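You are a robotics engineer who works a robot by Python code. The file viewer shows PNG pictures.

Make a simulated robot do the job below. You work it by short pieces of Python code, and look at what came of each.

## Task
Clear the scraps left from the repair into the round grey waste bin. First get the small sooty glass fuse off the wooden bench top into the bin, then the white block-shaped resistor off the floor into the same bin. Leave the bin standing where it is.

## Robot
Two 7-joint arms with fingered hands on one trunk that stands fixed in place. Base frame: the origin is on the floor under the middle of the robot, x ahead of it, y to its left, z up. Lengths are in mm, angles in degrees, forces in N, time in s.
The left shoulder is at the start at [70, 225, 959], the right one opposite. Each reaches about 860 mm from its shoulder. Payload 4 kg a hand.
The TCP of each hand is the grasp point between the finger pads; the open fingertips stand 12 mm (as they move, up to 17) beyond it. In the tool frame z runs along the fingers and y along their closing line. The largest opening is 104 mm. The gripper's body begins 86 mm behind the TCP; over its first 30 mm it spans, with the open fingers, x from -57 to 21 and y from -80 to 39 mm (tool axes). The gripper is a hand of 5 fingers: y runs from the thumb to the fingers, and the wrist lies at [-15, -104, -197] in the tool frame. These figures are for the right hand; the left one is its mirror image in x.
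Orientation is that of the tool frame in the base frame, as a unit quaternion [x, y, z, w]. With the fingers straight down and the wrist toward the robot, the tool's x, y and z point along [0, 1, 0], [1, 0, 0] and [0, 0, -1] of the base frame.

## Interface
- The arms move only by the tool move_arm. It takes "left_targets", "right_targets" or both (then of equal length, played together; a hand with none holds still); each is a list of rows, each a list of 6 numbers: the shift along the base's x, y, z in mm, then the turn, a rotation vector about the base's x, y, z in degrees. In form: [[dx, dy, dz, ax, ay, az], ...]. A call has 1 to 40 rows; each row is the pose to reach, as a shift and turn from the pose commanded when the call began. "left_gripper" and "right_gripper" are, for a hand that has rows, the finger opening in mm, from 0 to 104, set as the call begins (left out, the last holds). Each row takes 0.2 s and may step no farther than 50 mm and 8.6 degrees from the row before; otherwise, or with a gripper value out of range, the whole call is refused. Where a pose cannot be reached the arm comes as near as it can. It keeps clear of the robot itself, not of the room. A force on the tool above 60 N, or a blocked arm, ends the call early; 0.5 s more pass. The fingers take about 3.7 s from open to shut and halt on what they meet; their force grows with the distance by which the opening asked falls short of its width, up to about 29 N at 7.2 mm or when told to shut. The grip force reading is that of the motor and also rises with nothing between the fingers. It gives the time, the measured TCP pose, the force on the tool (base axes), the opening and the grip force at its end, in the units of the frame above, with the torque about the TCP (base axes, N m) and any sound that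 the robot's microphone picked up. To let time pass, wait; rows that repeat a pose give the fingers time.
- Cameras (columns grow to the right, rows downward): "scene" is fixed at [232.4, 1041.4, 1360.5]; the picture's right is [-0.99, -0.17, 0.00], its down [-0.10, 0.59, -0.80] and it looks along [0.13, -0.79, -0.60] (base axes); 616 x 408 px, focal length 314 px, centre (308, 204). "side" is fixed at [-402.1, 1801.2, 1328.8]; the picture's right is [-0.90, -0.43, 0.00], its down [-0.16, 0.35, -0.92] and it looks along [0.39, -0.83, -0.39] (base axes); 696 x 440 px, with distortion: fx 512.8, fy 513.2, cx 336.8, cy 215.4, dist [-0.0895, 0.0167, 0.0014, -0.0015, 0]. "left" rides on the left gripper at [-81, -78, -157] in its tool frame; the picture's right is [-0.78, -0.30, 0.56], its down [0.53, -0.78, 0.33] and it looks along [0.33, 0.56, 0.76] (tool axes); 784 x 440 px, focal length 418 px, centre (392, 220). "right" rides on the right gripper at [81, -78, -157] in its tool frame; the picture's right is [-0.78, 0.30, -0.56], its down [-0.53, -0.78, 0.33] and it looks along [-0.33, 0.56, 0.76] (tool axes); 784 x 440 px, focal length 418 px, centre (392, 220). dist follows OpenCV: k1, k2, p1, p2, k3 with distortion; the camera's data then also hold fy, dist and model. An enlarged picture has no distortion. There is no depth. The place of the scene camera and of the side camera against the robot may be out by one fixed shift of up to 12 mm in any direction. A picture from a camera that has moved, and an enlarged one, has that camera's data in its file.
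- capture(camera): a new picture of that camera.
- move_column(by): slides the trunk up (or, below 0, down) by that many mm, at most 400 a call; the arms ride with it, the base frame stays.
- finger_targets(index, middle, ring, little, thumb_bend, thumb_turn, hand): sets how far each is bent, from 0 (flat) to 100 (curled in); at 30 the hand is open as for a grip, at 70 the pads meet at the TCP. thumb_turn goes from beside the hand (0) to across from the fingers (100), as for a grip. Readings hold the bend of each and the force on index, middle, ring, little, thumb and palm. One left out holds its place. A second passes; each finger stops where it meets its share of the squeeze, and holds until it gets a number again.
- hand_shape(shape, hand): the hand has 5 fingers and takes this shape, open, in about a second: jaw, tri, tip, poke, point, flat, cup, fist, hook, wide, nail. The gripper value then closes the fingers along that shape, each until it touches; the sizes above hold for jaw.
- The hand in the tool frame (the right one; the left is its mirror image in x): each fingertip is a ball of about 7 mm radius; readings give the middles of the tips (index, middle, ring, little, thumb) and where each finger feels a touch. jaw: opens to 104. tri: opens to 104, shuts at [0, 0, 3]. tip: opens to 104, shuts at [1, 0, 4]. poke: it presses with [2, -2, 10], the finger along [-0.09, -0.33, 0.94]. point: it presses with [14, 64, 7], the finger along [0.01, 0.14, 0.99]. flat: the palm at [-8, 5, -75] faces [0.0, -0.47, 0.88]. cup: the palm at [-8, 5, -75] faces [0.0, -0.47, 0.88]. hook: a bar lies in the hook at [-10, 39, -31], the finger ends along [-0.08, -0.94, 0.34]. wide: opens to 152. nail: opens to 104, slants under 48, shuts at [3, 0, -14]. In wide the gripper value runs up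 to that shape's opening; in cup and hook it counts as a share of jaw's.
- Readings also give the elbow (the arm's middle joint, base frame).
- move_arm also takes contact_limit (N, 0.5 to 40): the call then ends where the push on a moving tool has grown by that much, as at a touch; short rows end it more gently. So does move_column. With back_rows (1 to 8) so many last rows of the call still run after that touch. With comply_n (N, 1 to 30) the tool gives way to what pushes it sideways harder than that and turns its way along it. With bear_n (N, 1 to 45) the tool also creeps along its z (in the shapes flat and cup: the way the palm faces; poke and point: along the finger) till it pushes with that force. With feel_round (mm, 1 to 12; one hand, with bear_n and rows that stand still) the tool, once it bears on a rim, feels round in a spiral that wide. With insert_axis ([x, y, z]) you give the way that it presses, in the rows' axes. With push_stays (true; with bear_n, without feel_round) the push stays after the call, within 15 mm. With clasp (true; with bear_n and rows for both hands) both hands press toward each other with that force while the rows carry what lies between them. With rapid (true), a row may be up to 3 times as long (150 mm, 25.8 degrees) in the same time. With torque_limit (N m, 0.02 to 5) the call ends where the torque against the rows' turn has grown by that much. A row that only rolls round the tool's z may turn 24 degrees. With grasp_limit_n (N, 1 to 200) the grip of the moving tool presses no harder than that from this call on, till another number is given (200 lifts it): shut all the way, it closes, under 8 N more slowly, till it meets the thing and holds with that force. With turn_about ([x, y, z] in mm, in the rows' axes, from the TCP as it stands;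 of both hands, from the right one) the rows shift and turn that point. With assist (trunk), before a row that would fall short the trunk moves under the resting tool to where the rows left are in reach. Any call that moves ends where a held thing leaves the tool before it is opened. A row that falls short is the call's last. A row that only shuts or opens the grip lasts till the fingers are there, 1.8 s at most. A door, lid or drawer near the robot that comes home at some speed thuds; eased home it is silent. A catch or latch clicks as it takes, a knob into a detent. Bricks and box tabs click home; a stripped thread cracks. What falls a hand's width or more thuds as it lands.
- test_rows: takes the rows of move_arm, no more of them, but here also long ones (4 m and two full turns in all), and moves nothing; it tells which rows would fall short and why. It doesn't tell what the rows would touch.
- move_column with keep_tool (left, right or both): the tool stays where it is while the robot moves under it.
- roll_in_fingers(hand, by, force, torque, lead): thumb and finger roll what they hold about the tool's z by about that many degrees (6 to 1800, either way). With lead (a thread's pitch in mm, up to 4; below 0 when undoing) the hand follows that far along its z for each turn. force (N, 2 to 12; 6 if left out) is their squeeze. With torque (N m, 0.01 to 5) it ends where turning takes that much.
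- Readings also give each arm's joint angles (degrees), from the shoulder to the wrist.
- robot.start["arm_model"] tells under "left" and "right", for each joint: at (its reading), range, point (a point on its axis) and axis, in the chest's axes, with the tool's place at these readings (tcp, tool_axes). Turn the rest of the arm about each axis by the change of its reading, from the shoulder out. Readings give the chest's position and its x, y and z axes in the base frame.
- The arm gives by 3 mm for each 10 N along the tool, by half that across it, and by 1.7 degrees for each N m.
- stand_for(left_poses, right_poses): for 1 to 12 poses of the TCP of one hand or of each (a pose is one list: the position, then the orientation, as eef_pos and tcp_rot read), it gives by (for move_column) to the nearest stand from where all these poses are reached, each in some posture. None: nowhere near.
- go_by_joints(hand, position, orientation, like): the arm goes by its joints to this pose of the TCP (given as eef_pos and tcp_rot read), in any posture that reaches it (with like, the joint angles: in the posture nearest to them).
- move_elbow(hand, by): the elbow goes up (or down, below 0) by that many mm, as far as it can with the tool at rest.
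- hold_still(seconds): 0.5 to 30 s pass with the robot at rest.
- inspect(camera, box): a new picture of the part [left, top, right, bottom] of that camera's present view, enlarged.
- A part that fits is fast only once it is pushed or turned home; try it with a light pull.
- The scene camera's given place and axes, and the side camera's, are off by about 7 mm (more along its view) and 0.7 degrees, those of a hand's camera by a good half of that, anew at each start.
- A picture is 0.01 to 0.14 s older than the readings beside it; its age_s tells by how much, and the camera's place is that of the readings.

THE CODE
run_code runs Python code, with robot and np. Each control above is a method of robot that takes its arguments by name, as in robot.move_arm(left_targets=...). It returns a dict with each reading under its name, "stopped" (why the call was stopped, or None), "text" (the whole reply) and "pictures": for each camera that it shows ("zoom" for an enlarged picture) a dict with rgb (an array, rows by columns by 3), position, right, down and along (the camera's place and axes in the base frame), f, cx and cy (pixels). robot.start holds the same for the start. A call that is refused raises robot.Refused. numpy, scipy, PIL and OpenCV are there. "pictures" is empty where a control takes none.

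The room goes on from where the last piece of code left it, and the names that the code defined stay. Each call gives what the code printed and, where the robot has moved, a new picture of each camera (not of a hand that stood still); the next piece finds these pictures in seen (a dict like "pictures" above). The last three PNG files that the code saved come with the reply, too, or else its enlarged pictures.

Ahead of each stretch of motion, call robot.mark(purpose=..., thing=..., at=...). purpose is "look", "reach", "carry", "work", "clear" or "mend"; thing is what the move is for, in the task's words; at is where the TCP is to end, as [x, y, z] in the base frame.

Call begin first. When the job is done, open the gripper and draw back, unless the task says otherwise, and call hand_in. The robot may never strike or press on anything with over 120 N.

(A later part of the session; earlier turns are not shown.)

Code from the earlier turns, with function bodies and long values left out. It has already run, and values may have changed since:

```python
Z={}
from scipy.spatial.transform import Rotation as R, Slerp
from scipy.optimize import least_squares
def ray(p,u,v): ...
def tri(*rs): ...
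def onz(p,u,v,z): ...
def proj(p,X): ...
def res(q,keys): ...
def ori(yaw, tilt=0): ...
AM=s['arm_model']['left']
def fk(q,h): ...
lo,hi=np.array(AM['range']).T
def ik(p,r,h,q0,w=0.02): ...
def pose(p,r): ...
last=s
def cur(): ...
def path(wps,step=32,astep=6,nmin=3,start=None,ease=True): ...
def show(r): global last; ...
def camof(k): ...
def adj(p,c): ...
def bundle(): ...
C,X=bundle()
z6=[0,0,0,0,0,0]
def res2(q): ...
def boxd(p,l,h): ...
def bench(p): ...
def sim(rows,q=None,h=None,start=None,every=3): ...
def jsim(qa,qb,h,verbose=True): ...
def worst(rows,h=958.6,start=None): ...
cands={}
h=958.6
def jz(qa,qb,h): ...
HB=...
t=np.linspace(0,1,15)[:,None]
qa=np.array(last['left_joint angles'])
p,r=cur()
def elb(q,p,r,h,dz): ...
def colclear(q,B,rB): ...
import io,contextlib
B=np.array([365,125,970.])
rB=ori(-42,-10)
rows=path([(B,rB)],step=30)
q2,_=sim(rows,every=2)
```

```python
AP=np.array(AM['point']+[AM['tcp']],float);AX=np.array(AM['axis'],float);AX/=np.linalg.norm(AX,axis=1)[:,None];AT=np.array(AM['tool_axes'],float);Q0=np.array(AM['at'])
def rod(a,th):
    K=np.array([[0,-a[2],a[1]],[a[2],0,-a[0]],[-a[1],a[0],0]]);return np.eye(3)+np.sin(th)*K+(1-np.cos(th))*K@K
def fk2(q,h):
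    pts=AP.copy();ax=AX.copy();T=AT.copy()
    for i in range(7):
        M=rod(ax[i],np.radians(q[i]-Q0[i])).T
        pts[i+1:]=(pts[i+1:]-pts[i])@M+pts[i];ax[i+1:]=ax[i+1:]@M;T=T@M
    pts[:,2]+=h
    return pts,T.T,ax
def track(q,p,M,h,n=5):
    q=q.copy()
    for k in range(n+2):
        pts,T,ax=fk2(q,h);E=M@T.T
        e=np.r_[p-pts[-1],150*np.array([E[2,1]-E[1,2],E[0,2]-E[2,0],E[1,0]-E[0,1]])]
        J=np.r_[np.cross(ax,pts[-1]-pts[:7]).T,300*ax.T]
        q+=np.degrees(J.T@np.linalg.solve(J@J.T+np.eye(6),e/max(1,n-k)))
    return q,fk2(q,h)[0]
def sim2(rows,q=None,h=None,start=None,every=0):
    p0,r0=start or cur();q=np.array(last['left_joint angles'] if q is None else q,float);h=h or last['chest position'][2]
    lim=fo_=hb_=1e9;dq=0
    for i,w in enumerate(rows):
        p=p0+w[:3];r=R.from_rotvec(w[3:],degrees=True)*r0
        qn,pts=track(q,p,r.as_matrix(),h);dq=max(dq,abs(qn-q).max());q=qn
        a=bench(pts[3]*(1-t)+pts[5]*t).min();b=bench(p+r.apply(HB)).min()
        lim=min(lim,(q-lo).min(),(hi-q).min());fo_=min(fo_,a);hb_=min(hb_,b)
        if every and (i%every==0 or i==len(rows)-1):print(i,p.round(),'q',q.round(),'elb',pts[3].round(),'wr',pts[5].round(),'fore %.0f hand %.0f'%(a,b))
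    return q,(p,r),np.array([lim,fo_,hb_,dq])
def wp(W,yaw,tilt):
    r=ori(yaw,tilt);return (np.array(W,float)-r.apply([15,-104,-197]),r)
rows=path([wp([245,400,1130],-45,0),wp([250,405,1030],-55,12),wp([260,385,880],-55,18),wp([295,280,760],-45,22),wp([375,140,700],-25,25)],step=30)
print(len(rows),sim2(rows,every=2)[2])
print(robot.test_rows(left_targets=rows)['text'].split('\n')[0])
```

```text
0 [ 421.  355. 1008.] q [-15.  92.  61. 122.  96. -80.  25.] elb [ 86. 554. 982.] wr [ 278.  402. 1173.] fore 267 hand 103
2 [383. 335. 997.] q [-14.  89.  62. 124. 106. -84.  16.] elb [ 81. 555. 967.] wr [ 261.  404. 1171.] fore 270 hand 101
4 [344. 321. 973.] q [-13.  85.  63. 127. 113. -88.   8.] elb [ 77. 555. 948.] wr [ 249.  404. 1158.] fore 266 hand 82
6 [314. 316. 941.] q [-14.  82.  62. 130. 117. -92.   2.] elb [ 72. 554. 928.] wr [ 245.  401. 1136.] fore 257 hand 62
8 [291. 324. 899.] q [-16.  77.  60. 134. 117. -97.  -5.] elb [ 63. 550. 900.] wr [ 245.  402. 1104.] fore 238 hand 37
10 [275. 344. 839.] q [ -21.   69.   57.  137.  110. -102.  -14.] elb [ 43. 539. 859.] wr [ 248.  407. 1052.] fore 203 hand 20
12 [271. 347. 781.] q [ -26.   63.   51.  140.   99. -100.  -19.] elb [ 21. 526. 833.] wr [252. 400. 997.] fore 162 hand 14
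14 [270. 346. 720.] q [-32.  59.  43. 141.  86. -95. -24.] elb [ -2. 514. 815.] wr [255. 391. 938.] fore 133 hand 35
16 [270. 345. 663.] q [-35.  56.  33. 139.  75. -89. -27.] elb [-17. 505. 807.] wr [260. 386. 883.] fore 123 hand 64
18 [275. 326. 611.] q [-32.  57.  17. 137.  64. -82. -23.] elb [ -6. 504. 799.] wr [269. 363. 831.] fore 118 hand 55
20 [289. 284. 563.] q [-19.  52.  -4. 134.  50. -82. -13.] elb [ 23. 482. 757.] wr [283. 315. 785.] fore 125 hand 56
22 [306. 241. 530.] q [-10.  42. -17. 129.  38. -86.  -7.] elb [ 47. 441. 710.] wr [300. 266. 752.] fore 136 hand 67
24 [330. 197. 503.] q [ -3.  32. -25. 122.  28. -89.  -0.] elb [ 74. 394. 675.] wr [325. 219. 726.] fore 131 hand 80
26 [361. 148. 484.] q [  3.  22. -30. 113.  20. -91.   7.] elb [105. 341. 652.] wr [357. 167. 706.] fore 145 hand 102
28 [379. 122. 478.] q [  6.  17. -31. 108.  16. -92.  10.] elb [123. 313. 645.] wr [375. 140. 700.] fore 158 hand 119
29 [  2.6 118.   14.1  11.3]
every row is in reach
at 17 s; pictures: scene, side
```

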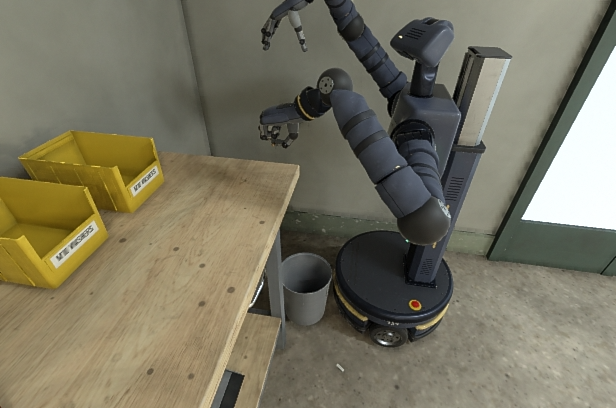

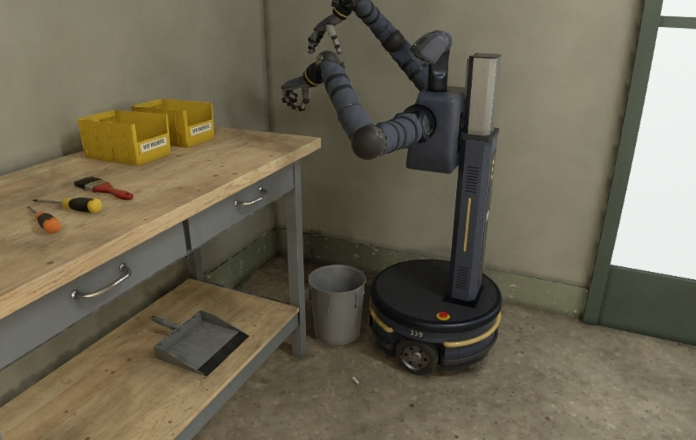

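```python
for nm,w in {
 'a':[wp([228,420,1135],-45,-2),wp([218,440,1030],-55,10),wp([230,420,900],-55,16),wp([280,295,795],-45,18),wp([362,150,778],-25,20)],
 'b':[wp([232,415,1135],-40,0),wp([218,440,1030],-45,14),wp([230,420,900],-45,18),wp([280,295,795],-40,18),wp([362,150,778],-25,20)],
}.items():
    rows=path(w,step=32);cands[nm]=rows
    print(nm,len(rows),sim2(rows,every=2)[2])
    print(robot.test_rows(left_targets=rows)['text'].split('\n')[0])
```

```text
0 [ 421.  355. 1009.] q [-15.  91.  61. 122.  96. -80.  24.] elb [ 86. 554. 981.] wr [ 277.  403. 1174.] fore 267 hand 104
2 [ 380.  341. 1000.] q [-13.  88.  63. 123. 106. -85.  15.] elb [ 80. 555. 961.] wr [ 256.  411. 1172.] fore 271 hand 104
4 [337. 333. 978.] q [-12.  83.  64. 126. 114. -90.   6.] elb [ 74. 555. 936.] wr [ 240.  419. 1160.] fore 269 hand 89
6 [303. 331. 949.] q [-12.  78.  64. 129. 119. -96.   0.] elb [ 68. 552. 909.] wr [ 230.  421. 1140.] fore 263 hand 76
8 [273. 343. 909.] q [ -14.   72.   65.  133.  119. -104.   -6.] elb [ 58. 544. 873.] wr [ 221.  427. 1109.] fore 252 hand 59
10 [249. 370. 849.] q [ -18.   61.   64.  136.  113. -112.  -17.] elb [ 35. 523. 820.] wr [ 216.  441. 1059.] fore 228 hand 49
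12 [244. 375. 788.] q [ -22.   53.   59.  139.  102. -113.  -25.] elb [  9. 499. 784.] wr [ 221.  435. 1002.] fore 191 hand 44
14 [244. 375. 722.] q [ -28.   46.   51.  140.   87. -109.  -33.] elb [-22. 472. 759.] wr [226. 425. 940.] fore 161 hand 49
16 [245. 371. 668.] q [ -32.   41.   42.  139.   75. -103.  -39.] elb [-44. 452. 748.] wr [232. 417. 886.] fore 151 hand 89
18 [260. 334. 619.] q [-29.  39.  27. 139.  62. -96. -33.] elb [-38. 439. 732.] wr [247. 377. 838.] fore 138 hand 71
20 [286. 278. 583.] q [-21.  35.   7. 137.  47. -94. -23.] elb [ -6. 418. 702.] wr [270. 317. 803.] fore 127 hand 59
22 [312. 229. 569.] q [-11.  29.  -6. 135.  35. -97. -14.] elb [ 33. 384. 672.] wr [295. 264. 789.] fore 113 hand 70
24 [345. 178. 561.] q [  -2.   21.  -16.  129.   24. -101.   -5.] elb [ 76. 338. 649.] wr [325. 209. 781.] fore 104 hand 86
26 [377. 133. 557.] q [   4.   13.  -22.  122.   15. -103.    3.] elb [112. 293. 638.] wr [355. 160. 778.] fore 121 hand 109
27 [383. 124. 557.] q [   5.   12.  -23.  121.   14. -104.    4.] elb [119. 284. 638.] wr [362. 150. 778.] fore 127 hand 115
a 28 [  1.7 104.1  42.3   9.9]
every row is in reach
0 [ 420.  356. 1007.] q [-15.  91.  61. 122.  96. -80.  24.] elb [ 86. 554. 981.] wr [ 278.  403. 1173.] fore 267 hand 102
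2 [377. 343. 993.] q [-13.  87.  62. 124. 106. -86.  14.] elb [ 79. 555. 959.] wr [ 258.  412. 1169.] fore 269 hand 98
4 [332. 337. 966.] q [-13.  82.  63. 127. 114. -93.   6.] elb [ 73. 554. 932.] wr [ 242.  418. 1154.] fore 265 hand 76
6 [297. 337. 932.] q [-13.  77.  64. 131. 116. -99.   3.] elb [ 66. 551. 905.] wr [ 230.  415. 1131.] fore 259 hand 67
8 [264. 364. 883.] q [ -16.   68.   65.  135.  113. -109.   -3.] elb [ 49. 538. 857.] wr [ 219.  428. 1092.] fore 245 hand 49
10 [246. 391. 823.] q [ -21.   58.   64.  137.  104. -115.  -14.] elb [ 23. 515. 809.] wr [ 217.  441. 1040.] fore 216 hand 45
12 [245. 390. 760.] q [ -26.   51.   57.  140.   91. -112.  -21.] elb [ -6. 490. 777.] wr [224. 433. 978.] fore 177 hand 32
14 [246. 385. 695.] q [ -31.   44.   47.  140.   78. -105.  -28.] elb [-36. 465. 757.] wr [229. 423. 915.] fore 155 hand 67
16 [253. 365. 645.] q [-32.  41.  36. 139.  67. -98. -29.] elb [-47. 448. 745.] wr [236. 402. 865.] fore 147 hand 74
18 [274. 313. 600.] q [-26.  39.  18. 139.  53. -93. -21.] elb [-26. 436. 723.] wr [256. 350. 820.] fore 133 hand 51
20 [300. 258. 575.] q [-16.  34.   1. 136.  40. -94. -13.] elb [ 12. 410. 692.] wr [280. 294. 795.] fore 121 hand 54
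22 [329. 206. 565.] q [ -7.  27. -12. 132.  30. -98.  -6.] elb [ 54. 372. 663.] wr [308. 240. 785.] fore 107 hand 72
24 [364. 152. 558.] q [   2.   18.  -21.  125.   20. -102.    2.] elb [100. 321. 644.] wr [342. 181. 779.] fore 111 hand 99
26 [383. 124. 557.] q [   6.   13.  -24.  121.   15. -103.    6.] elb [123. 293. 640.] wr [362. 150. 778.] fore 127 hand 115
b 27 [ -0.1 104.1  32.    9.9]
every row is in reach
at 17 s; pictures: scene, side
```

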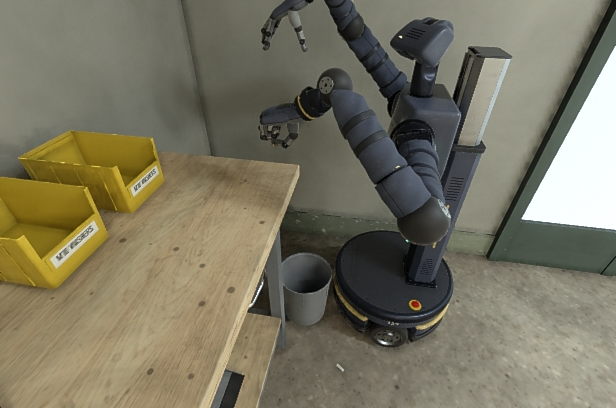

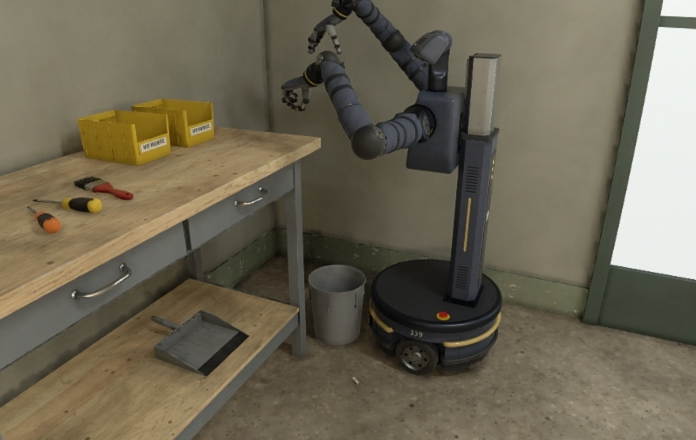

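```python
robot.mark(purpose='carry',thing='small sooty glass fuse',at=[395,120,110])
show(robot.move_arm(left_targets=cands['a']))
print(last['right_eef_pos'])
```

```text
stopped: None
t: 22.9
left_eef_pos: [383.1, 124.3, 558.8]
left_tcp_rot: [0.832, 0.528, -0.089, -0.148]
left_wrist_force: [0.2, 0.0, 0.0]
left_moment: [0.02, 0.01, 0.02]
left_grip_width: 1.2
left_finger_force: 4.8
left_shape: nail
left_bend: [76.0, 99.0, 100.0, 100.0, 50.0, 100.0]
left_finger forces: [3.8, 0.0, 0.0, 0.1, 3.8, 0.1]
left_fingertips: [[-3.4, 6.1, -13.3], [8.7, -2.7, -56.2], [25.4, -5.2, -63.5], [37.0, -5.3, -68.5], [-3.2, -8.5, -14.9]]
left_touch: [[-2.0, 1.5, -9.9], -, -, -, [-2.0, -4.3, -10.7]]
left_joint angles: [11.5, 22.3, -32.4, 121.2, 22.1, -100.1, 16.7]
left_elbow: [147.9, 338.4, 659.2]
left joints allow a turn about the tool's z of: [210.0, -60.0]
trunk travel left (down, up): [-454.0, 486.0]
chest position: [0.5, -0.3, 958.6]
[470.0, 47.9, 1171.6]
at 23 s; pictures: scene, left, side
```

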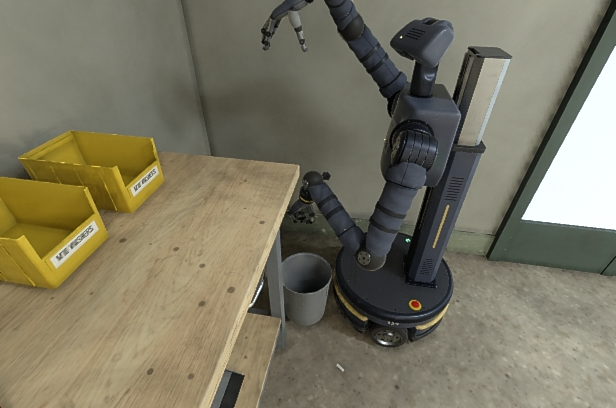

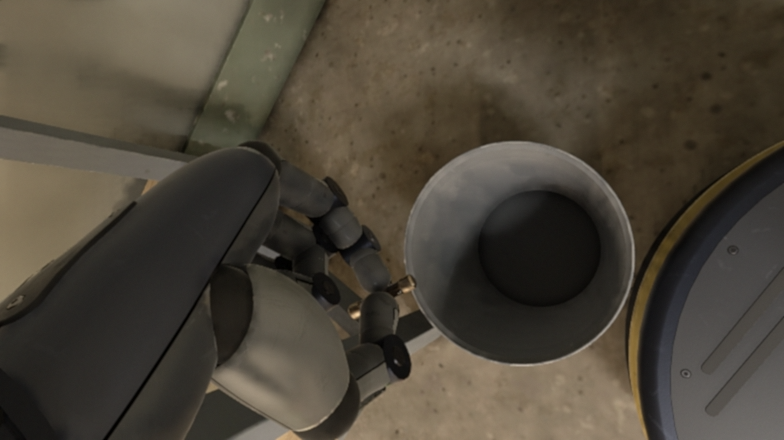

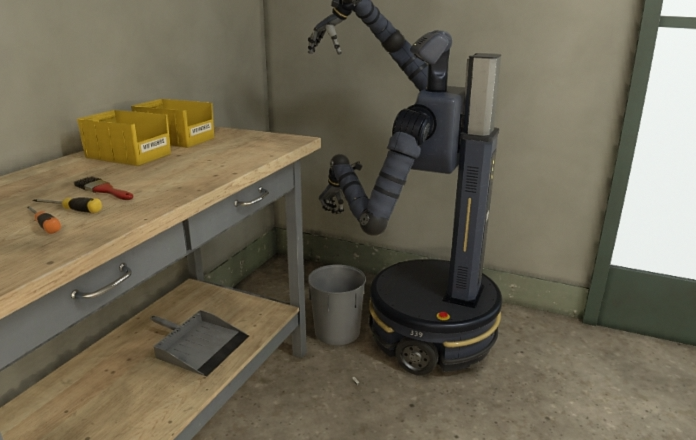

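```python
A=adj(seen['left'],C['l'])
pr=[(405,250),(515,141),(634,255),(525,365),(440,171),(600,176),(604,331),(440,331)]
o=least_squares(lambda q:[np.hypot(*(onz(A,u,v,268)[:2]-q[:2]))-q[2] for u,v in pr],[390,110,120]);print('rim',o.x,o.fun)
pb=[(479,248),(540,190),(601,248),(540,306)]
o=least_squares(lambda q:[np.hypot(*(onz(A,u,v,5)[:2]-q[:2]))-q[2] for u,v in pb],[390,110,100]);print('bottom',o.x,o.fun)
Z['si_h2']=robot.inspect(camera='side',box=[280,140,420,228])['pictures']['zoom']
Z['sc_h2']=robot.inspect(camera='scene',box=[260,160,380,240])['pictures']['zoom']
p,r=cur();print(A['position'],proj(adj(Z['si_h2'],C['si']),A['position']),proj(adj(Z['sc_h2'],C['sc']),A['position']))
for ps in ([pose([394,120,90],ori(-20,28))],[pose([192,376,-6],ori(53))],[pose([192,376,-6],ori(45))]):
    print(robot.stand_for(left_poses=ps)['text'])
print([np.hypot(*onz(A,u,v,z)[:2]).round() for u,v,z in ((626,350,200),(650,245,200),(780,142,200))])
```

```text
rim [392.5 112.9 119.8] [ 0.2  0.4 -0.1  0.2 -0.2 -0.3  0.2 -0.3]
bottom [392.2 112.   95.3] [ 0. -0.  0. -0.]
[328.7  57.7 730.6] [384.1 155.2] [333.5 104.8]
by: -300.0
by: -300.0
by: -300.0
[np.float64(275.0), np.float64(281.0), np.float64(268.0)]
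at 23 s; pictures: scene, side, 082_zoom.png, 083_zoom.png
```

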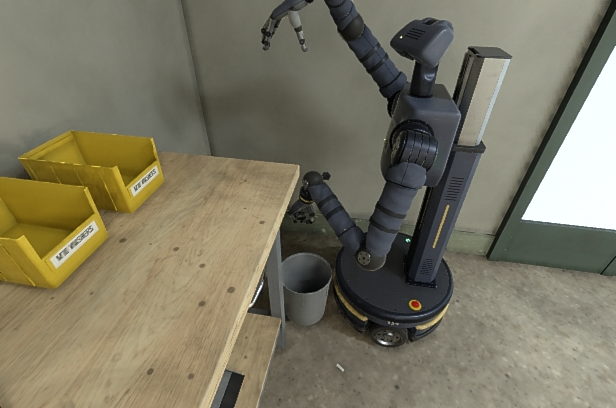

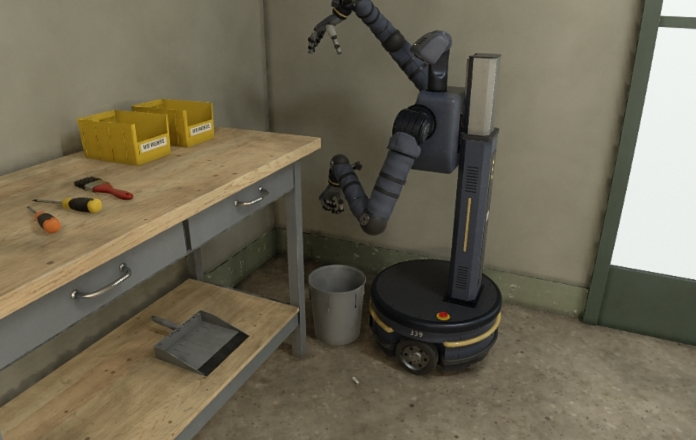

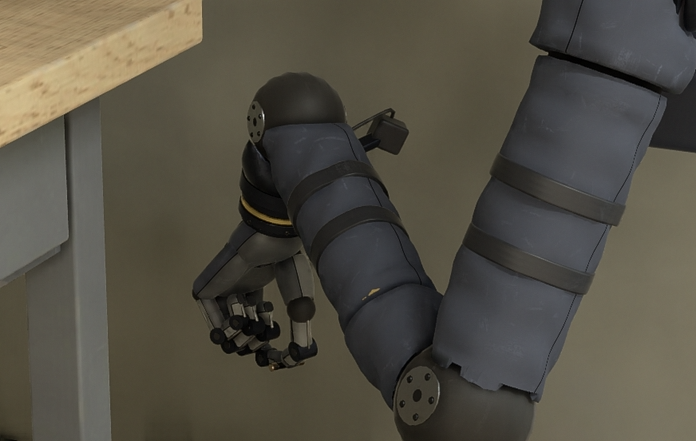

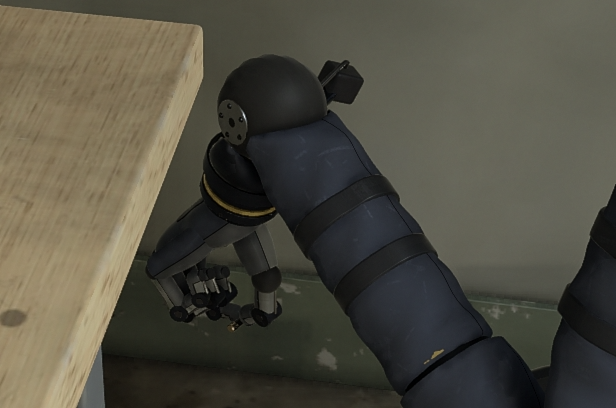

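```python
show(robot.move_column(by=-235))
print(last['right_eef_pos'])
BC=np.array([392.4,112.5])
def binpose(yaw,tilt,z):
    r=ori(yaw,tilt);off=R.from_euler('z',yaw,degrees=True).apply([26,-8,0])
    return (np.r_[BC-off[:2],z],r)
th=np.radians(np.arange(0,360,5));RIM=np.c_[BC[0]+120*np.cos(th),BC[1]+120*np.sin(th),268+0*th]
def rimclear(q,h):
    pts=fk2(q,h)[0];tt=np.linspace(0,1,40)[:,None];fo=pts[3]*(1-tt)+pts[5]*tt
    return np.linalg.norm(fo[:,None]-RIM[None],axis=2).min()
rows=path([binpose(-22,25,270),binpose(-22,25,85)],step=30)
q,st,m=sim2(rows,every=2);print(m,'forearm axis to rim',rimclear(q,last['chest position'][2]))
p,r=st;print('cam',p+r.apply([-81,-78,-157]),np.hypot(*((p+r.apply([-81,-78,-157]))[:2]-BC)))
print(np.hypot(*((p+r.apply(HB))[:,:2]-BC).T).round())
print(robot.test_rows(left_targets=rows)['text'].split('\n')[0])
```

```text
stopped: None
t: 26.3
left_eef_pos: [383.1, 123.9, 324.3]
left_tcp_rot: [0.832, 0.527, -0.089, -0.147]
left_wrist_force: [0.3, -0.3, -0.2]
left_moment: [-0.02, -0.02, -0.04]
left_grip_width: 1.2
left_finger_force: 5.3
left_shape: nail
left_bend: [76.0, 99.0, 100.0, 100.0, 50.0, 100.0]
left_finger forces: [3.9, 0.0, 0.0, 0.0, 3.7, 0.0]
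left_fingertips: [[-3.4, 6.1, -13.3], [8.7, -2.7, -56.2], [25.4, -5.2, -63.5], [37.0, -5.3, -68.5], [-3.2, -8.5, -14.9]]
left_touch: [[-2.1, 0.8, -9.7], -, -, -, [-2.5, -4.1, -10.5]]
left_joint angles: [11.1, 21.9, -31.8, 121.3, 21.8, -100.3, 16.0]
left_elbow: [144.8, 337.1, 421.9]
trunk travel left (down, up): [-219.0, 721.0]
chest position: [1.8, -1.2, 724.5]
[469.1, 46.9, 937.9]
0 [381. 125. 316.] q [  10.   22.  -32.  120.   21. -100.   16.] elb [143. 338. 422.] wr [362. 149. 537.] fore 155 hand 115
2 [371. 130. 272.] q [  8.  21. -33. 114.  20. -96.  17.] elb [130. 335. 419.] wr [366. 148. 495.] fore 154 hand 115
4 [371. 130. 219.] q [  6.  21. -34. 106.  17. -87.  16.] elb [118. 332. 416.] wr [366. 148. 442.] fore 155 hand 115
6 [371. 130. 166.] q [  5.  20. -36.  97.  16. -78.  14.] elb [112. 325. 412.] wr [366. 148. 389.] fore 156 hand 115
8 [371. 130. 112.] q [  5.  17. -37.  86.  14. -68.  13.] elb [113. 312. 409.] wr [366. 148. 335.] fore 157 hand 115
10 [371. 130.  85.] q [  6.  16. -38.  80.  14. -63.  12.] elb [117. 304. 407.] wr [366. 148. 308.] fore 157 hand 115
[ 15.4 154.3 114.7   5.7] forearm axis to rim 62.75126835864518
cam [336.9  56.2 260.3] 79.05423871001021
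[ 37.  60.  33.  16.  83.  58.  41.  63.  38.  25.  85.  61.  74.  88.  72.  66. 105.  87.  52.  13.  30.  57.  26.  37.  78.  59.  65.  60.  24.
   8.  61.  27.  15.  99.]
every row is in reach
at 26 s; pictures: scene, right, left, side
```

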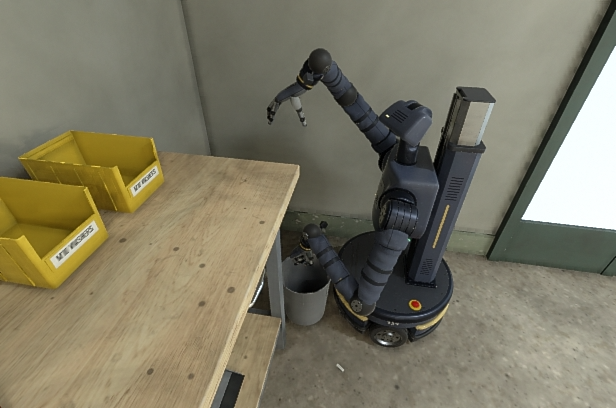

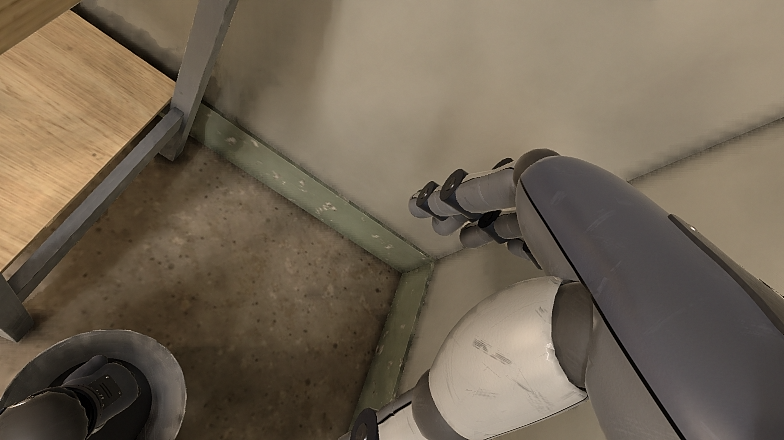

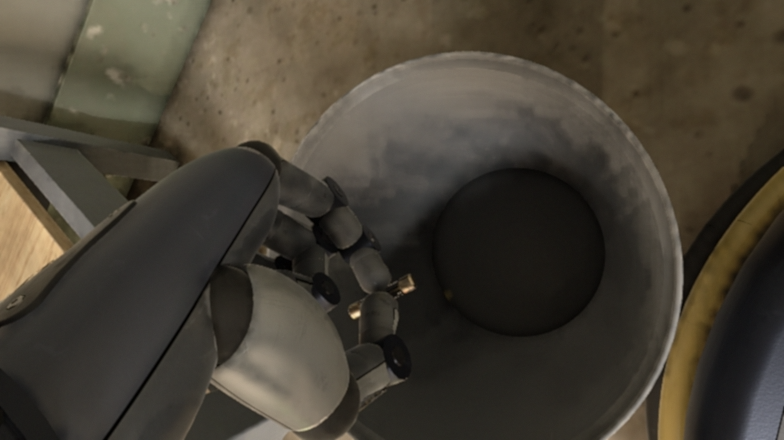

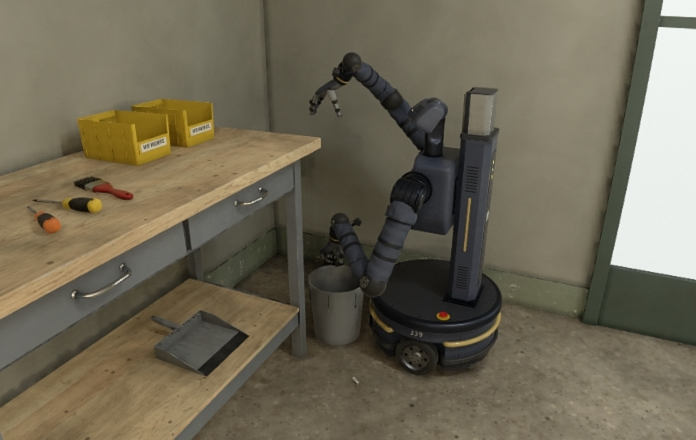

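```python
rows=path([binpose(-22,25,270),binpose(-22,25,95)],step=28)
robot.mark(purpose='carry',thing='small sooty glass fuse',at=binpose(-22,25,95)[0].tolist())
show(robot.move_arm(left_targets=rows))
print(rimclear(np.array(last['left_joint angles']),last['chest position'][2]))
Z['si_b2']=robot.inspect(camera='side',box=[250,245,440,365])['pictures']['zoom']
Z['sc_b2']=robot.inspect(camera='scene',box=[235,235,385,335])['pictures']['zoom']
```

```text
stopped: None
t: 28.9
left_eef_pos: [370.9, 129.9, 93.9]
left_tcp_rot: [0.809, 0.546, -0.123, -0.178]
left_wrist_force: [0.0, -0.5, -0.4]
left_moment: [0.03, 0.03, 0.0]
left_grip_width: 1.1
left_finger_force: 4.7
left_shape: nail
left_bend: [76.0, 99.0, 100.0, 100.0, 50.0, 100.0]
left_finger forces: [3.7, 0.0, 0.0, 0.0, 3.9, 0.0]
left_fingertips: [[-3.4, 6.1, -13.3], [8.7, -2.7, -56.2], [25.4, -5.2, -63.5], [37.0, -5.3, -68.5], [-3.2, -8.5, -14.9]]
left_touch: [[-2.1, 0.7, -10.1], -, -, -, [-1.9, -3.7, -10.4]]
left_joint angles: [5.1, 16.4, -37.1, 82.1, 14.3, -64.9, 12.3]
left_elbow: [115.9, 304.2, 408.1]
left joints allow a turn about the tool's z of: [90.0, -70.0]
trunk travel left (down, up): [-219.0, 721.0]
chest position: [1.8, -1.2, 724.5]
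70.00311382573646
at 29 s; pictures: scene, left, side, 092_zoom.png, 093_zoom.png
```

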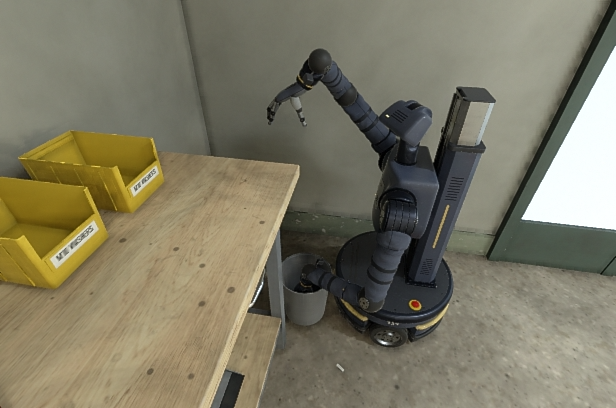

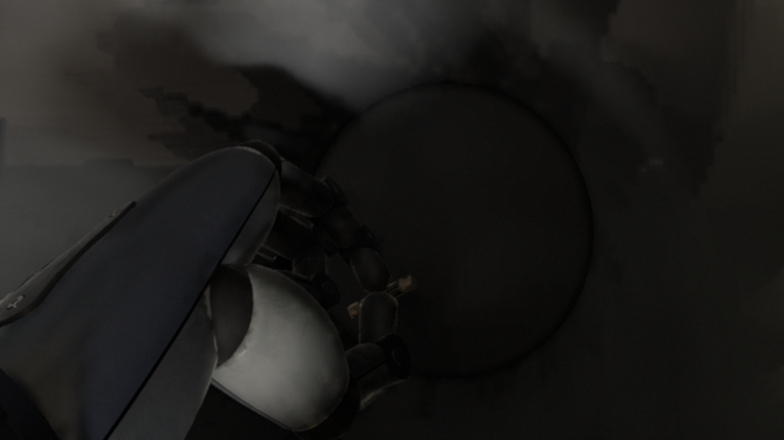

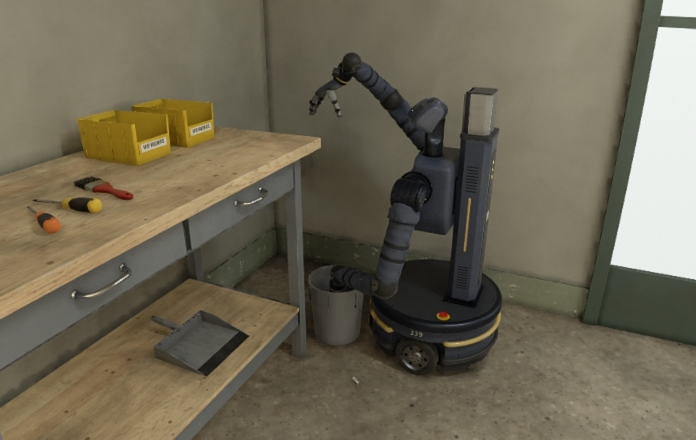

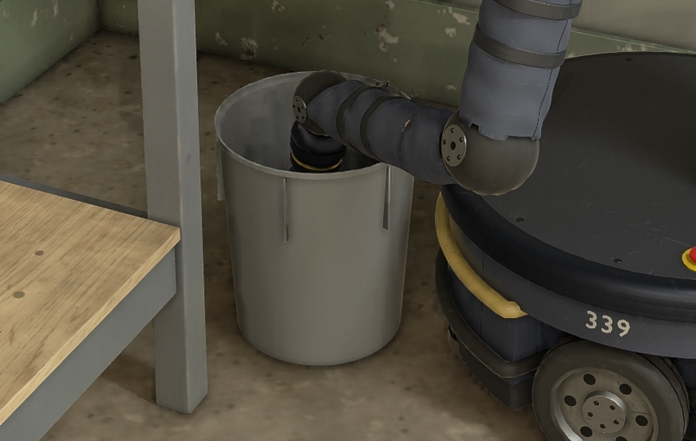

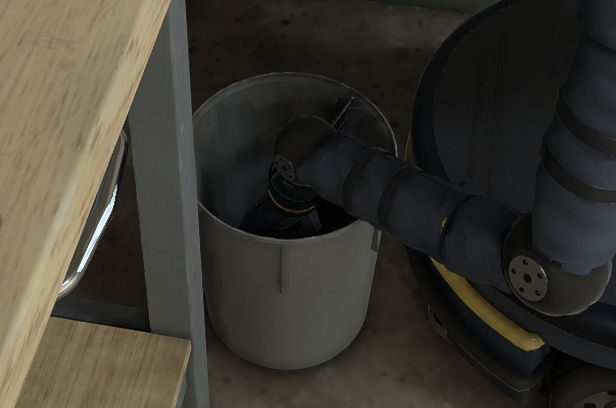

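```python
from PIL import Image
robot.mark(purpose='clear',thing='small sooty glass fuse',at=last['left_eef_pos'] if isinstance(last['left_eef_pos'],list) else list(map(float,last['left_eef_pos'])))
show(robot.move_arm(left_targets=[z6],left_gripper=22))
def bright(p,name,g=4):
    Image.fromarray(np.clip(p['rgb'].astype(float)*g,0,255).astype('uint8')).save(name)
pp=robot.inspect(camera='left',box=[180,70,740,385])['pictures']['zoom'];bright(pp,'inbin.png')
Z['sc_r2']=robot.inspect(camera='scene',box=[310,348,370,388])['pictures']['zoom'];bright(Z['sc_r2'],'res_sc.png',1.3)
```

```text
stopped: None
t: 30.4
left_eef_pos: [371.1, 129.9, 94.3]
left_tcp_rot: [0.809, 0.548, -0.123, -0.177]
left_wrist_force: [0.2, -0.2, -0.5]
left_mean force: [0.17, -0.05, 0.02]
left_moment: [0.01, -0.01, 0.01]
left_grip_width: 22.2
left_finger_force: 0.1
left_shape: nail
left_bend: [72.0, 93.0, 96.0, 97.0, 50.0, 100.0]
left_finger forces: [0.0, 0.0, 0.1, 0.0, 0.1, 0.1]
left_fingertips: [[-1.2, 18.3, -12.7], [8.3, -3.9, -48.0], [24.6, -7.4, -56.8], [36.5, -9.5, -63.8], [-3.3, -19.2, -14.5]]
left_joint angles: [5.1, 16.5, -37.1, 82.2, 14.3, -64.9, 12.3]
left_elbow: [114.2, 305.5, 406.2]
left joints allow a turn about the tool's z of: [90.0, -70.0]
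trunk travel left (down, up): [-219.0, 721.0]
chest position: [1.8, -1.3, 724.5]
heard: thud
at 30 s; pictures: scene, left, side, inbin.png, res_sc.png
```

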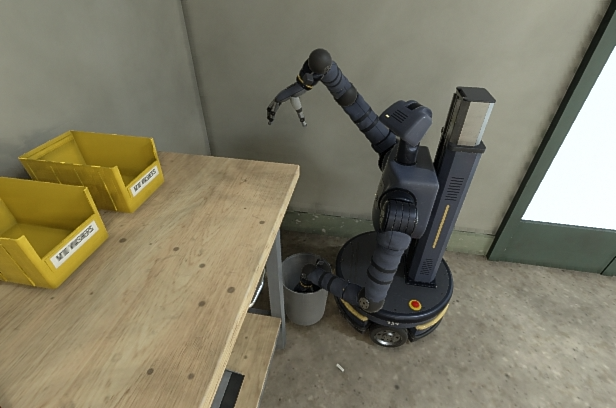

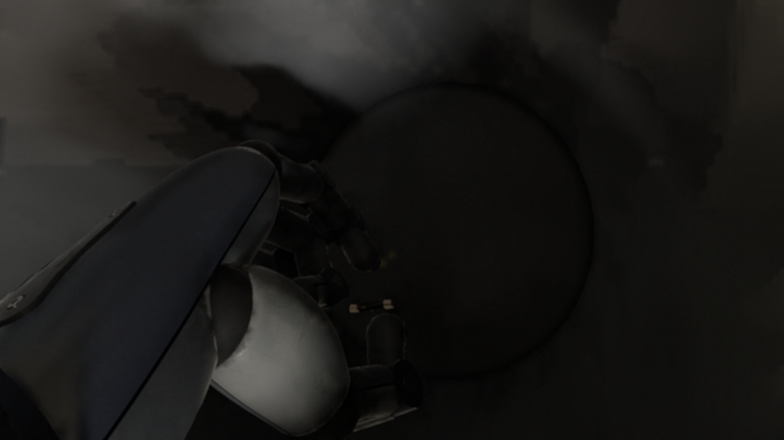

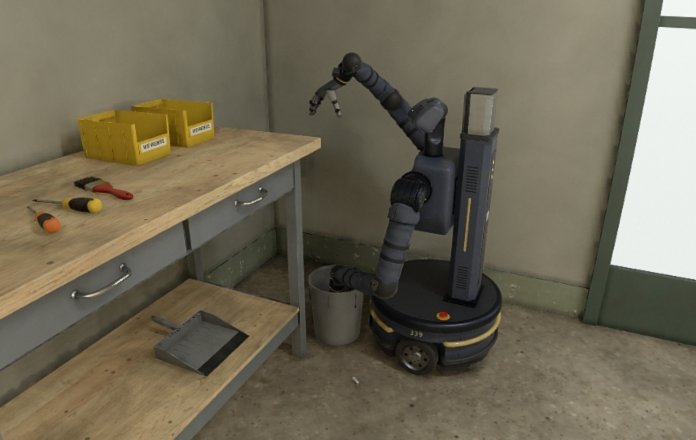

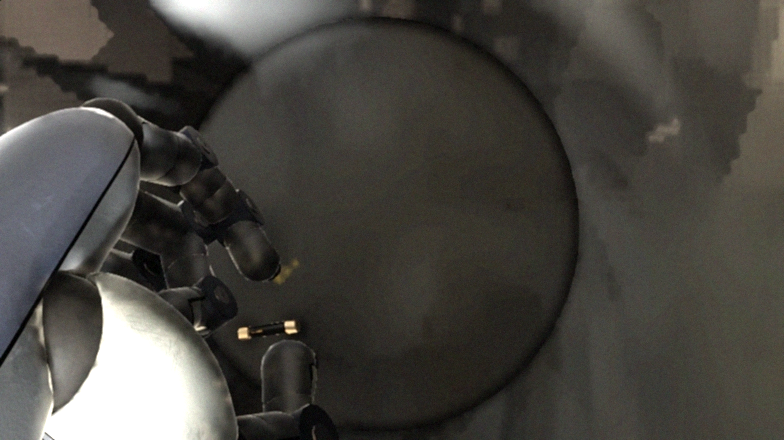

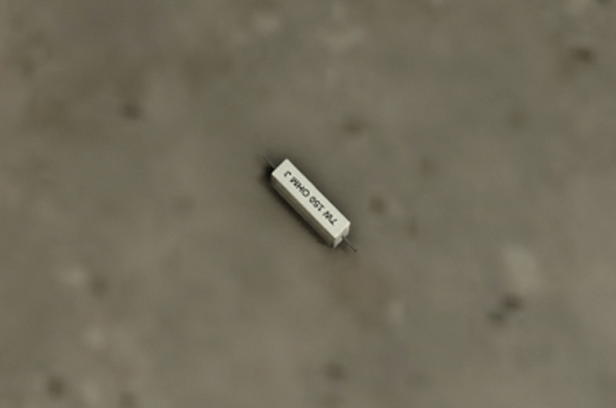

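```python
Asi,Asc=adj(Z['si_b'],C['si']),adj(Z['sc_b'],C['sc'])
x=tri(ray(Asi,520,313),ray(Asc,540,343));print('bumper end',x,np.hypot(*x[0][:2]),np.degrees(np.arctan2(x[0][1],x[0][0])))
x=tri(ray(Asi,520,219),ray(Asc,539,261));print('screw',x,np.hypot(*x[0][:2]))
# silhouette rays: nearest distance to the z axis
for A_,u,v in ((Asi,440,165),(Asi,435,215),(Asi,435,275),(Asc,412,130),(Asc,404,175),(Asc,401,225)):
    o,d=ray(A_,u,v);k=-(o[:2]@d[:2])/(d[:2]@d[:2]);x=o+k*d;print(np.hypot(*x[:2]).round(),x.round())
RES=np.mean([X[f'r{i}'] for i in range(4)],axis=0);print(RES)
hh=last['chest position'][2]
def baseclear(q,h):
    pts=fk2(q,h)[0];tt=np.linspace(0,1,40)[:,None];fo=pts[3]*(1-tt)+pts[5]*tt
    return np.hypot(np.maximum(0,np.hypot(fo[:,0],fo[:,1])-272),np.maximum(0,fo[:,2]-290)).min()
up=binpose(-22,25,290)
for nm,w in {
 'pos':[up,([340,215,335],ori(0,20)),([265,355,270],ori(35,10)),([215,395,130],ori(52.6,4)),([192,376,50],ori(52.6,3)),([192,376,-5],ori(52.6,3))],
 'neg':[up,([335,215,335],ori(-45,20)),([255,345,275],ori(-90,12)),([200,376,140],ori(-122,2)),([192,376,50],ori(-127.4,0)),([192,376,-5],ori(-127.4,0))],
}.items():
    rows=path(w,step=34);q,st,m=sim2(rows,every=3)
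    print(nm,len(rows),m,baseclear(q,hh),robot.test_rows(left_targets=rows)['text'].split('\n')[0])
```

```text
bumper end (array([102.5, 231.1, 168.1]), array([0.5, 0.5])) 252.76309649520465 66.08342313902413
screw (array([116. , 202.1, 263.9]), array([0., 0.])) 233.04669663847537
266.0 [248.  95. 238.]
270.0 [252.  97. 172.]
268.0 [251.  96.  90.]
263.0 [263.  10. 219.]
268.0 [268.  11. 140.]
266.0 [266.  10.  44.]
[191.9 375.9   9.5]
0 [371. 130. 109.] q [  5.  17. -37.  85.  15. -67.  13.] elb [113. 312. 408.] wr [366. 149. 332.] fore 156 hand 114
3 [371. 130. 215.] q [  6.  21. -34. 105.  17. -86.  16.] elb [117. 331. 415.] wr [366. 148. 438.] fore 155 hand 115
6 [371. 130. 291.] q [   9.   21.  -32.  116.   21. -100.   18.] elb [136. 334. 420.] wr [366. 148. 514.] fore 154 hand 115
9 [348. 194. 332.] q [  -0.   27.  -20.  130.   21. -103.   28.] elb [ 88. 370. 428.] wr [324. 211. 554.] fore 136 hand 46
12 [316. 269. 325.] q [-18.  31.  -4. 137.  18. -95.  36.] elb [  0. 396. 450.] wr [270. 273. 543.] fore 166 hand 33
15 [278. 339. 287.] q [-37.  27.   9. 135.  10. -79.  43.] elb [-88. 379. 478.] wr [216. 320. 501.] fore 219 hand 73
18 [243. 378. 222.] q [-43.  17.  12. 125.  -2. -64.  51.] elb [-130.  327.  482.] wr [176. 333. 430.] fore 259 hand 122
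21 [212. 394. 122.] q [-41.   8.  13. 105. -15. -46.  60.] elb [-127.  275.  464.] wr [145. 331. 326.] fore 290 hand 163
24 [192. 376.  28.] q [-33.   1.  14.  84. -30. -29.  67.] elb [-95. 234. 438.] wr [123. 310. 231.] fore 312 hand 185
26 [192. 376.  -5.] q [-28.  -1.  17.  74. -36. -23.  70.] elb [-71. 226. 425.] wr [123. 310. 197.] fore 312 hand 185
pos 27 [  7.1 136.1  11.1   8.6] 7.352678889781273 every row is in reach
0 [371. 130. 109.] q [  5.  17. -37.  85.  15. -67.  13.] elb [112. 311. 408.] wr [366. 149. 332.] fore 156 hand 114
3 [371. 130. 215.] q [  6.  21. -34. 106.  17. -86.  16.] elb [116. 331. 415.] wr [366. 148. 438.] fore 155 hand 115
6 [371. 130. 291.] q [   9.   21.  -32.  116.   21. -100.   17.] elb [136. 334. 420.] wr [366. 148. 514.] fore 154 hand 115
9 [346. 192. 331.] q [  4.  35. -24. 128.  35. -97.   3.] elb [108. 406. 450.] wr [335. 220. 553.] fore 122 hand 76
12 [315. 254. 330.] q [ -9.  50. -13. 131.  51. -83. -18.] elb [ 56. 473. 507.] wr [307. 295. 549.] fore 128 hand 62
15 [284. 310. 306.] q [-26.  60.  -1. 127.  66. -68. -46.] elb [ 15. 511. 568.] wr [284. 362. 524.] fore 151 hand 83
18 [253. 346. 273.] q [-36.  63.   3. 119.  78. -63. -75.] elb [  0. 521. 594.] wr [269. 408. 487.] fore 166 hand 123
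21 [220. 368. 212.] q [ -30.   61.   -7.  105.   84.  -67. -106.] elb [  5. 512. 574.] wr [264. 440. 419.] fore 171 hand 139
24 [198. 376. 128.] q [ -18.   52.  -19.   86.   82.  -73. -128.] elb [ 22. 480. 520.] wr [265. 451. 328.] fore 170 hand 152
27 [192. 376.  28.] q [  -5.   38.  -27.   57.   77.  -72. -147.] elb [ 65. 422. 459.] wr [267. 450. 225.] fore 168 hand 156
29 [192. 376.  -5.] q [   1.   33.  -28.   43.   76.  -70. -155.] elb [ 92. 396. 443.] wr [267. 450. 192.] fore 168 hand 156
neg 30 [ 13.  119.   61.8  10.9] 182.0801438673289 every row is in reach
at 30 s; pictures: scene, side
```

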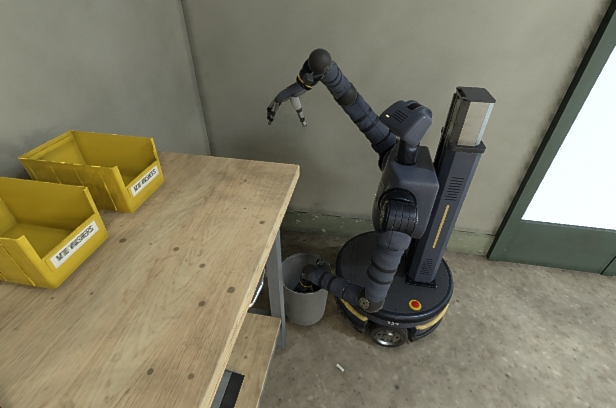

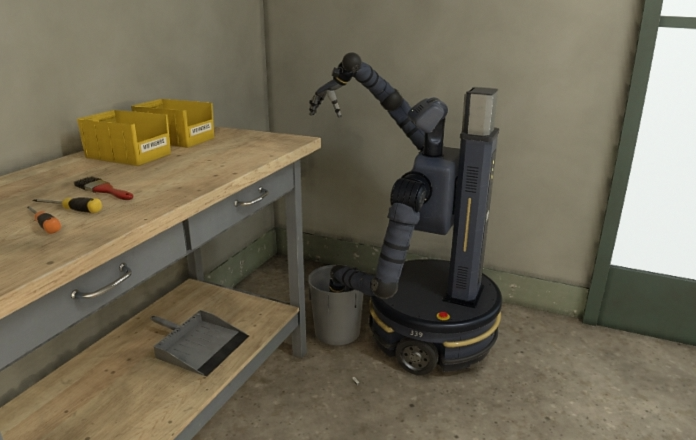

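```python
rr=ori(-127.4,0)
G2=RES-rr.apply([-2.5,-0.5,0]);G2[2]=40
rows=path([up,([335,215,335],ori(-45,20)),([255,345,275],ori(-90,12)),([202,375,140],ori(-122,2)),(G2,rr)],step=34)
print(len(rows),sim2(rows)[2],robot.test_rows(left_targets=rows)['text'].split('\n')[0])
robot.mark(purpose='reach',thing='white block-shaped resistor',at=[float(G2[0]),float(G2[1]),-5])
show(robot.move_arm(left_targets=rows))
c=adj(last['pictures']['left'],C['l']) if 'left' in last['pictures'] else adj(robot.capture(camera='left')['pictures']['left'],C['l'])
u,v=proj(c,RES);print(u,v)
Z['l_r']=robot.inspect(camera='left',box=[int(u-80),int(v-45),int(u+80),int(v+45)])['pictures']['zoom']
Z['si_r2']=robot.inspect(camera='side',box=[316,345,396,395])['pictures']['zoom']
```

```text
28 [ 12.9 119.2  62.   10.6] every row is in reach
stopped: None
t: 36.5
left_eef_pos: [194.2, 373.2, 39.9]
left_tcp_rot: [0.948, -0.319, 0.003, 0.0]
left_wrist_force: [1.1, -0.1, 0.8]
left_moment: [0.03, -0.02, 0.03]
left_grip_width: 22.2
left_finger_force: 0.0
left_shape: nail
left_bend: [72.0, 93.0, 95.0, 96.0, 50.0, 100.0]
left_finger forces: [0.1, 0.0, 0.1, 0.0, 0.0, 0.0]
left_fingertips: [[-1.2, 18.3, -12.7], [8.8, -4.2, -47.5], [24.6, -7.0, -56.3], [36.2, -9.3, -62.3], [-3.3, -19.2, -14.5]]
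left_joint angles: [-6.6, 40.8, -27.3, 62.2, 78.0, -71.9, -143.8]
left_elbow: [57.6, 432.4, 467.4]
left joints allow a turn about the tool's z of: [170.0, -120.0]
trunk travel left (down, up): [-219.0, 721.0]
chest position: [0.2, 0.7, 723.4]
431.6581684330961 306.6186964316454
at 37 s; pictures: scene, left, side, 105_zoom.png, 106_zoom.png
```

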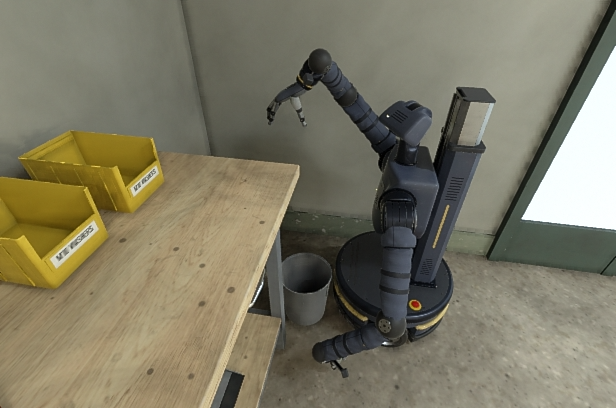

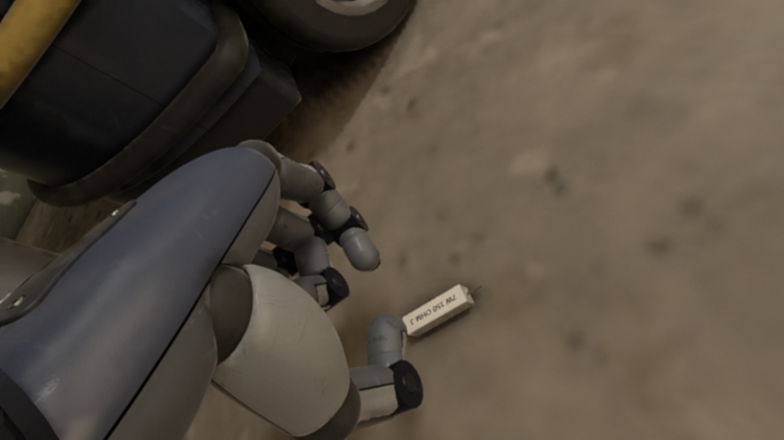

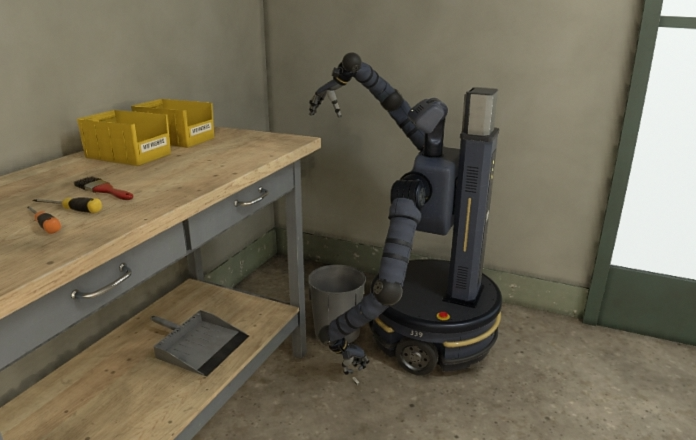

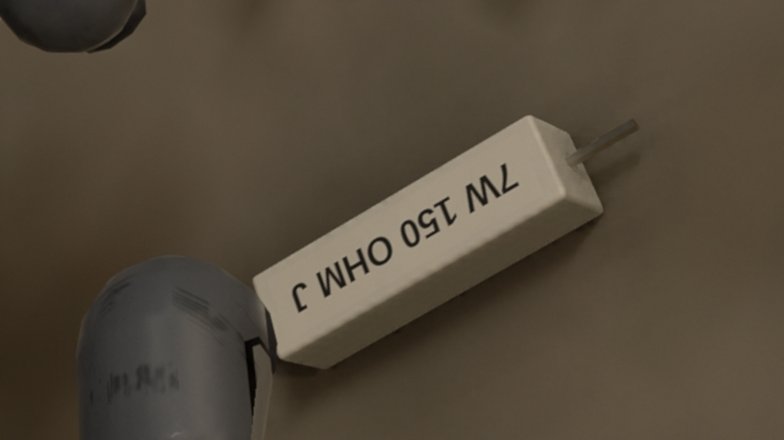

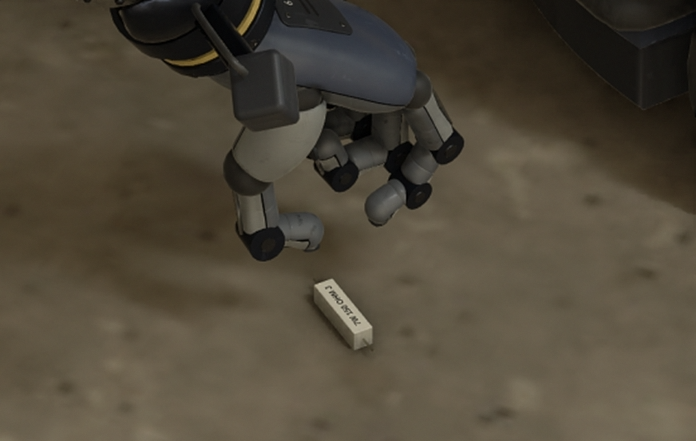

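```python
A=adj(Z['l_r'],C['l'])
cs=np.array([onz(A,u,v,9.3) for u,v in ((252,277),(529,114),(566,196),(280,360))]);print(cs)
cen=cs.mean(0);ax=(cs[1]+cs[2]-cs[0]-cs[3])/2;ang=np.degrees(np.arctan2(ax[1],ax[0]));print(cen,np.linalg.norm(ax),ang,np.linalg.norm(cs[1]-cs[2]))
assert np.linalg.norm(cen-RES)<7 and abs(ang-142.6)<5
rr=ori(ang-270,0)
G2=cen-rr.apply([-2.7,-0.7,0]);G2[2]=-2
rows=path([(G2+[0,0,22],rr),(G2,rr)],step=10)
show(robot.move_arm(left_targets=rows))
ok=max(last['left_finger forces'])<1
if ok:
    show(robot.move_arm(left_targets=[[0,0,-1,0,0,0]]*7,bear_n=3))
    if last['left_mean force'][2]>1 and last['left_eef_pos'][2]<-2:
        show(robot.move_arm(left_targets=[z6]*5,left_gripper=0,grasp_limit_n=5,bear_n=3))
Z['l_r2']=robot.inspect(camera='left',box=[300,240,480,341])['pictures']['zoom']
Z['si_r3']=robot.inspect(camera='side',box=[326,358,386,396])['pictures']['zoom']
```

```text
[[204.3 362.7   9.3]
 [175.9 384.4   9.3]
 [181.5 391.8   9.3]
 [210.1 370.2   9.3]]
[192.9 377.3   9.3] 35.7672036648357 142.79061532746988 9.337503820851143
stopped: None
t: 38.2
left_eef_pos: [193.2, 374.8, -1.5]
left_tcp_rot: [0.948, -0.319, -0.003, -0.002]
left_wrist_force: [-1.2, 0.1, 0.3]
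left_moment: [0.01, -0.04, -0.01]
left_grip_width: 22.2
left_finger_force: 0.1
left_shape: nail
left_bend: [72.0, 93.0, 95.0, 96.0, 50.0, 100.0]
left_finger forces: [0.0, 0.1, 0.1, 0.1, 0.1, 0.0]
left_fingertips: [[-1.2, 18.3, -12.7], [8.8, -4.2, -47.5], [24.6, -7.0, -56.3], [36.2, -9.3, -62.3], [-3.3, -19.2, -14.5]]
left_joint angles: [0.1, 34.1, -29.2, 45.4, 76.5, -70.2, -152.3]
left_elbow: [90.2, 399.5, 448.1]
left joints allow a turn about the tool's z of: [170.0, -180.0]
trunk travel left (down, up): [-219.0, 721.0]
chest position: [0.2, 0.7, 723.4]
stopped: None
t: 39.8
left_eef_pos: [193.2, 375.8, -7.1]
left_tcp_rot: [0.948, -0.319, -0.004, -0.001]
left_wrist_force: [0.0, -0.7, 2.1]
left_mean force: [0.03, -0.31, 0.56]
left_moment: [0.0, 0.03, 0.04]
left_grip_width: 21.7
left_finger_force: 0.1
left_shape: nail
left_bend: [72.0, 93.0, 95.0, 96.0, 50.0, 100.0]
left_finger forces: [2.6, 0.0, 0.0, 0.0, 0.1, 0.1]
left_fingertips: [[-2.0, 18.1, -14.3], [8.8, -4.2, -47.5], [24.6, -7.0, -56.3], [36.2, -9.3, -62.3], [-3.3, -19.2, -14.5]]
left_touch: [[-5.9, 14.2, -7.7], -, -, -, -]
left_joint angles: [1.2, 33.1, -29.3, 42.6, 76.4, -69.9, -153.8]
left_elbow: [92.1, 396.6, 441.8]
left joints allow a turn about the tool's z of: [180.0, -180.0]
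trunk travel left (down, up): [-219.0, 721.0]
chest position: [0.1, 0.6, 723.4]
at 40 s; pictures: scene, left, side, 110_zoom.png, 111_zoom.png
```

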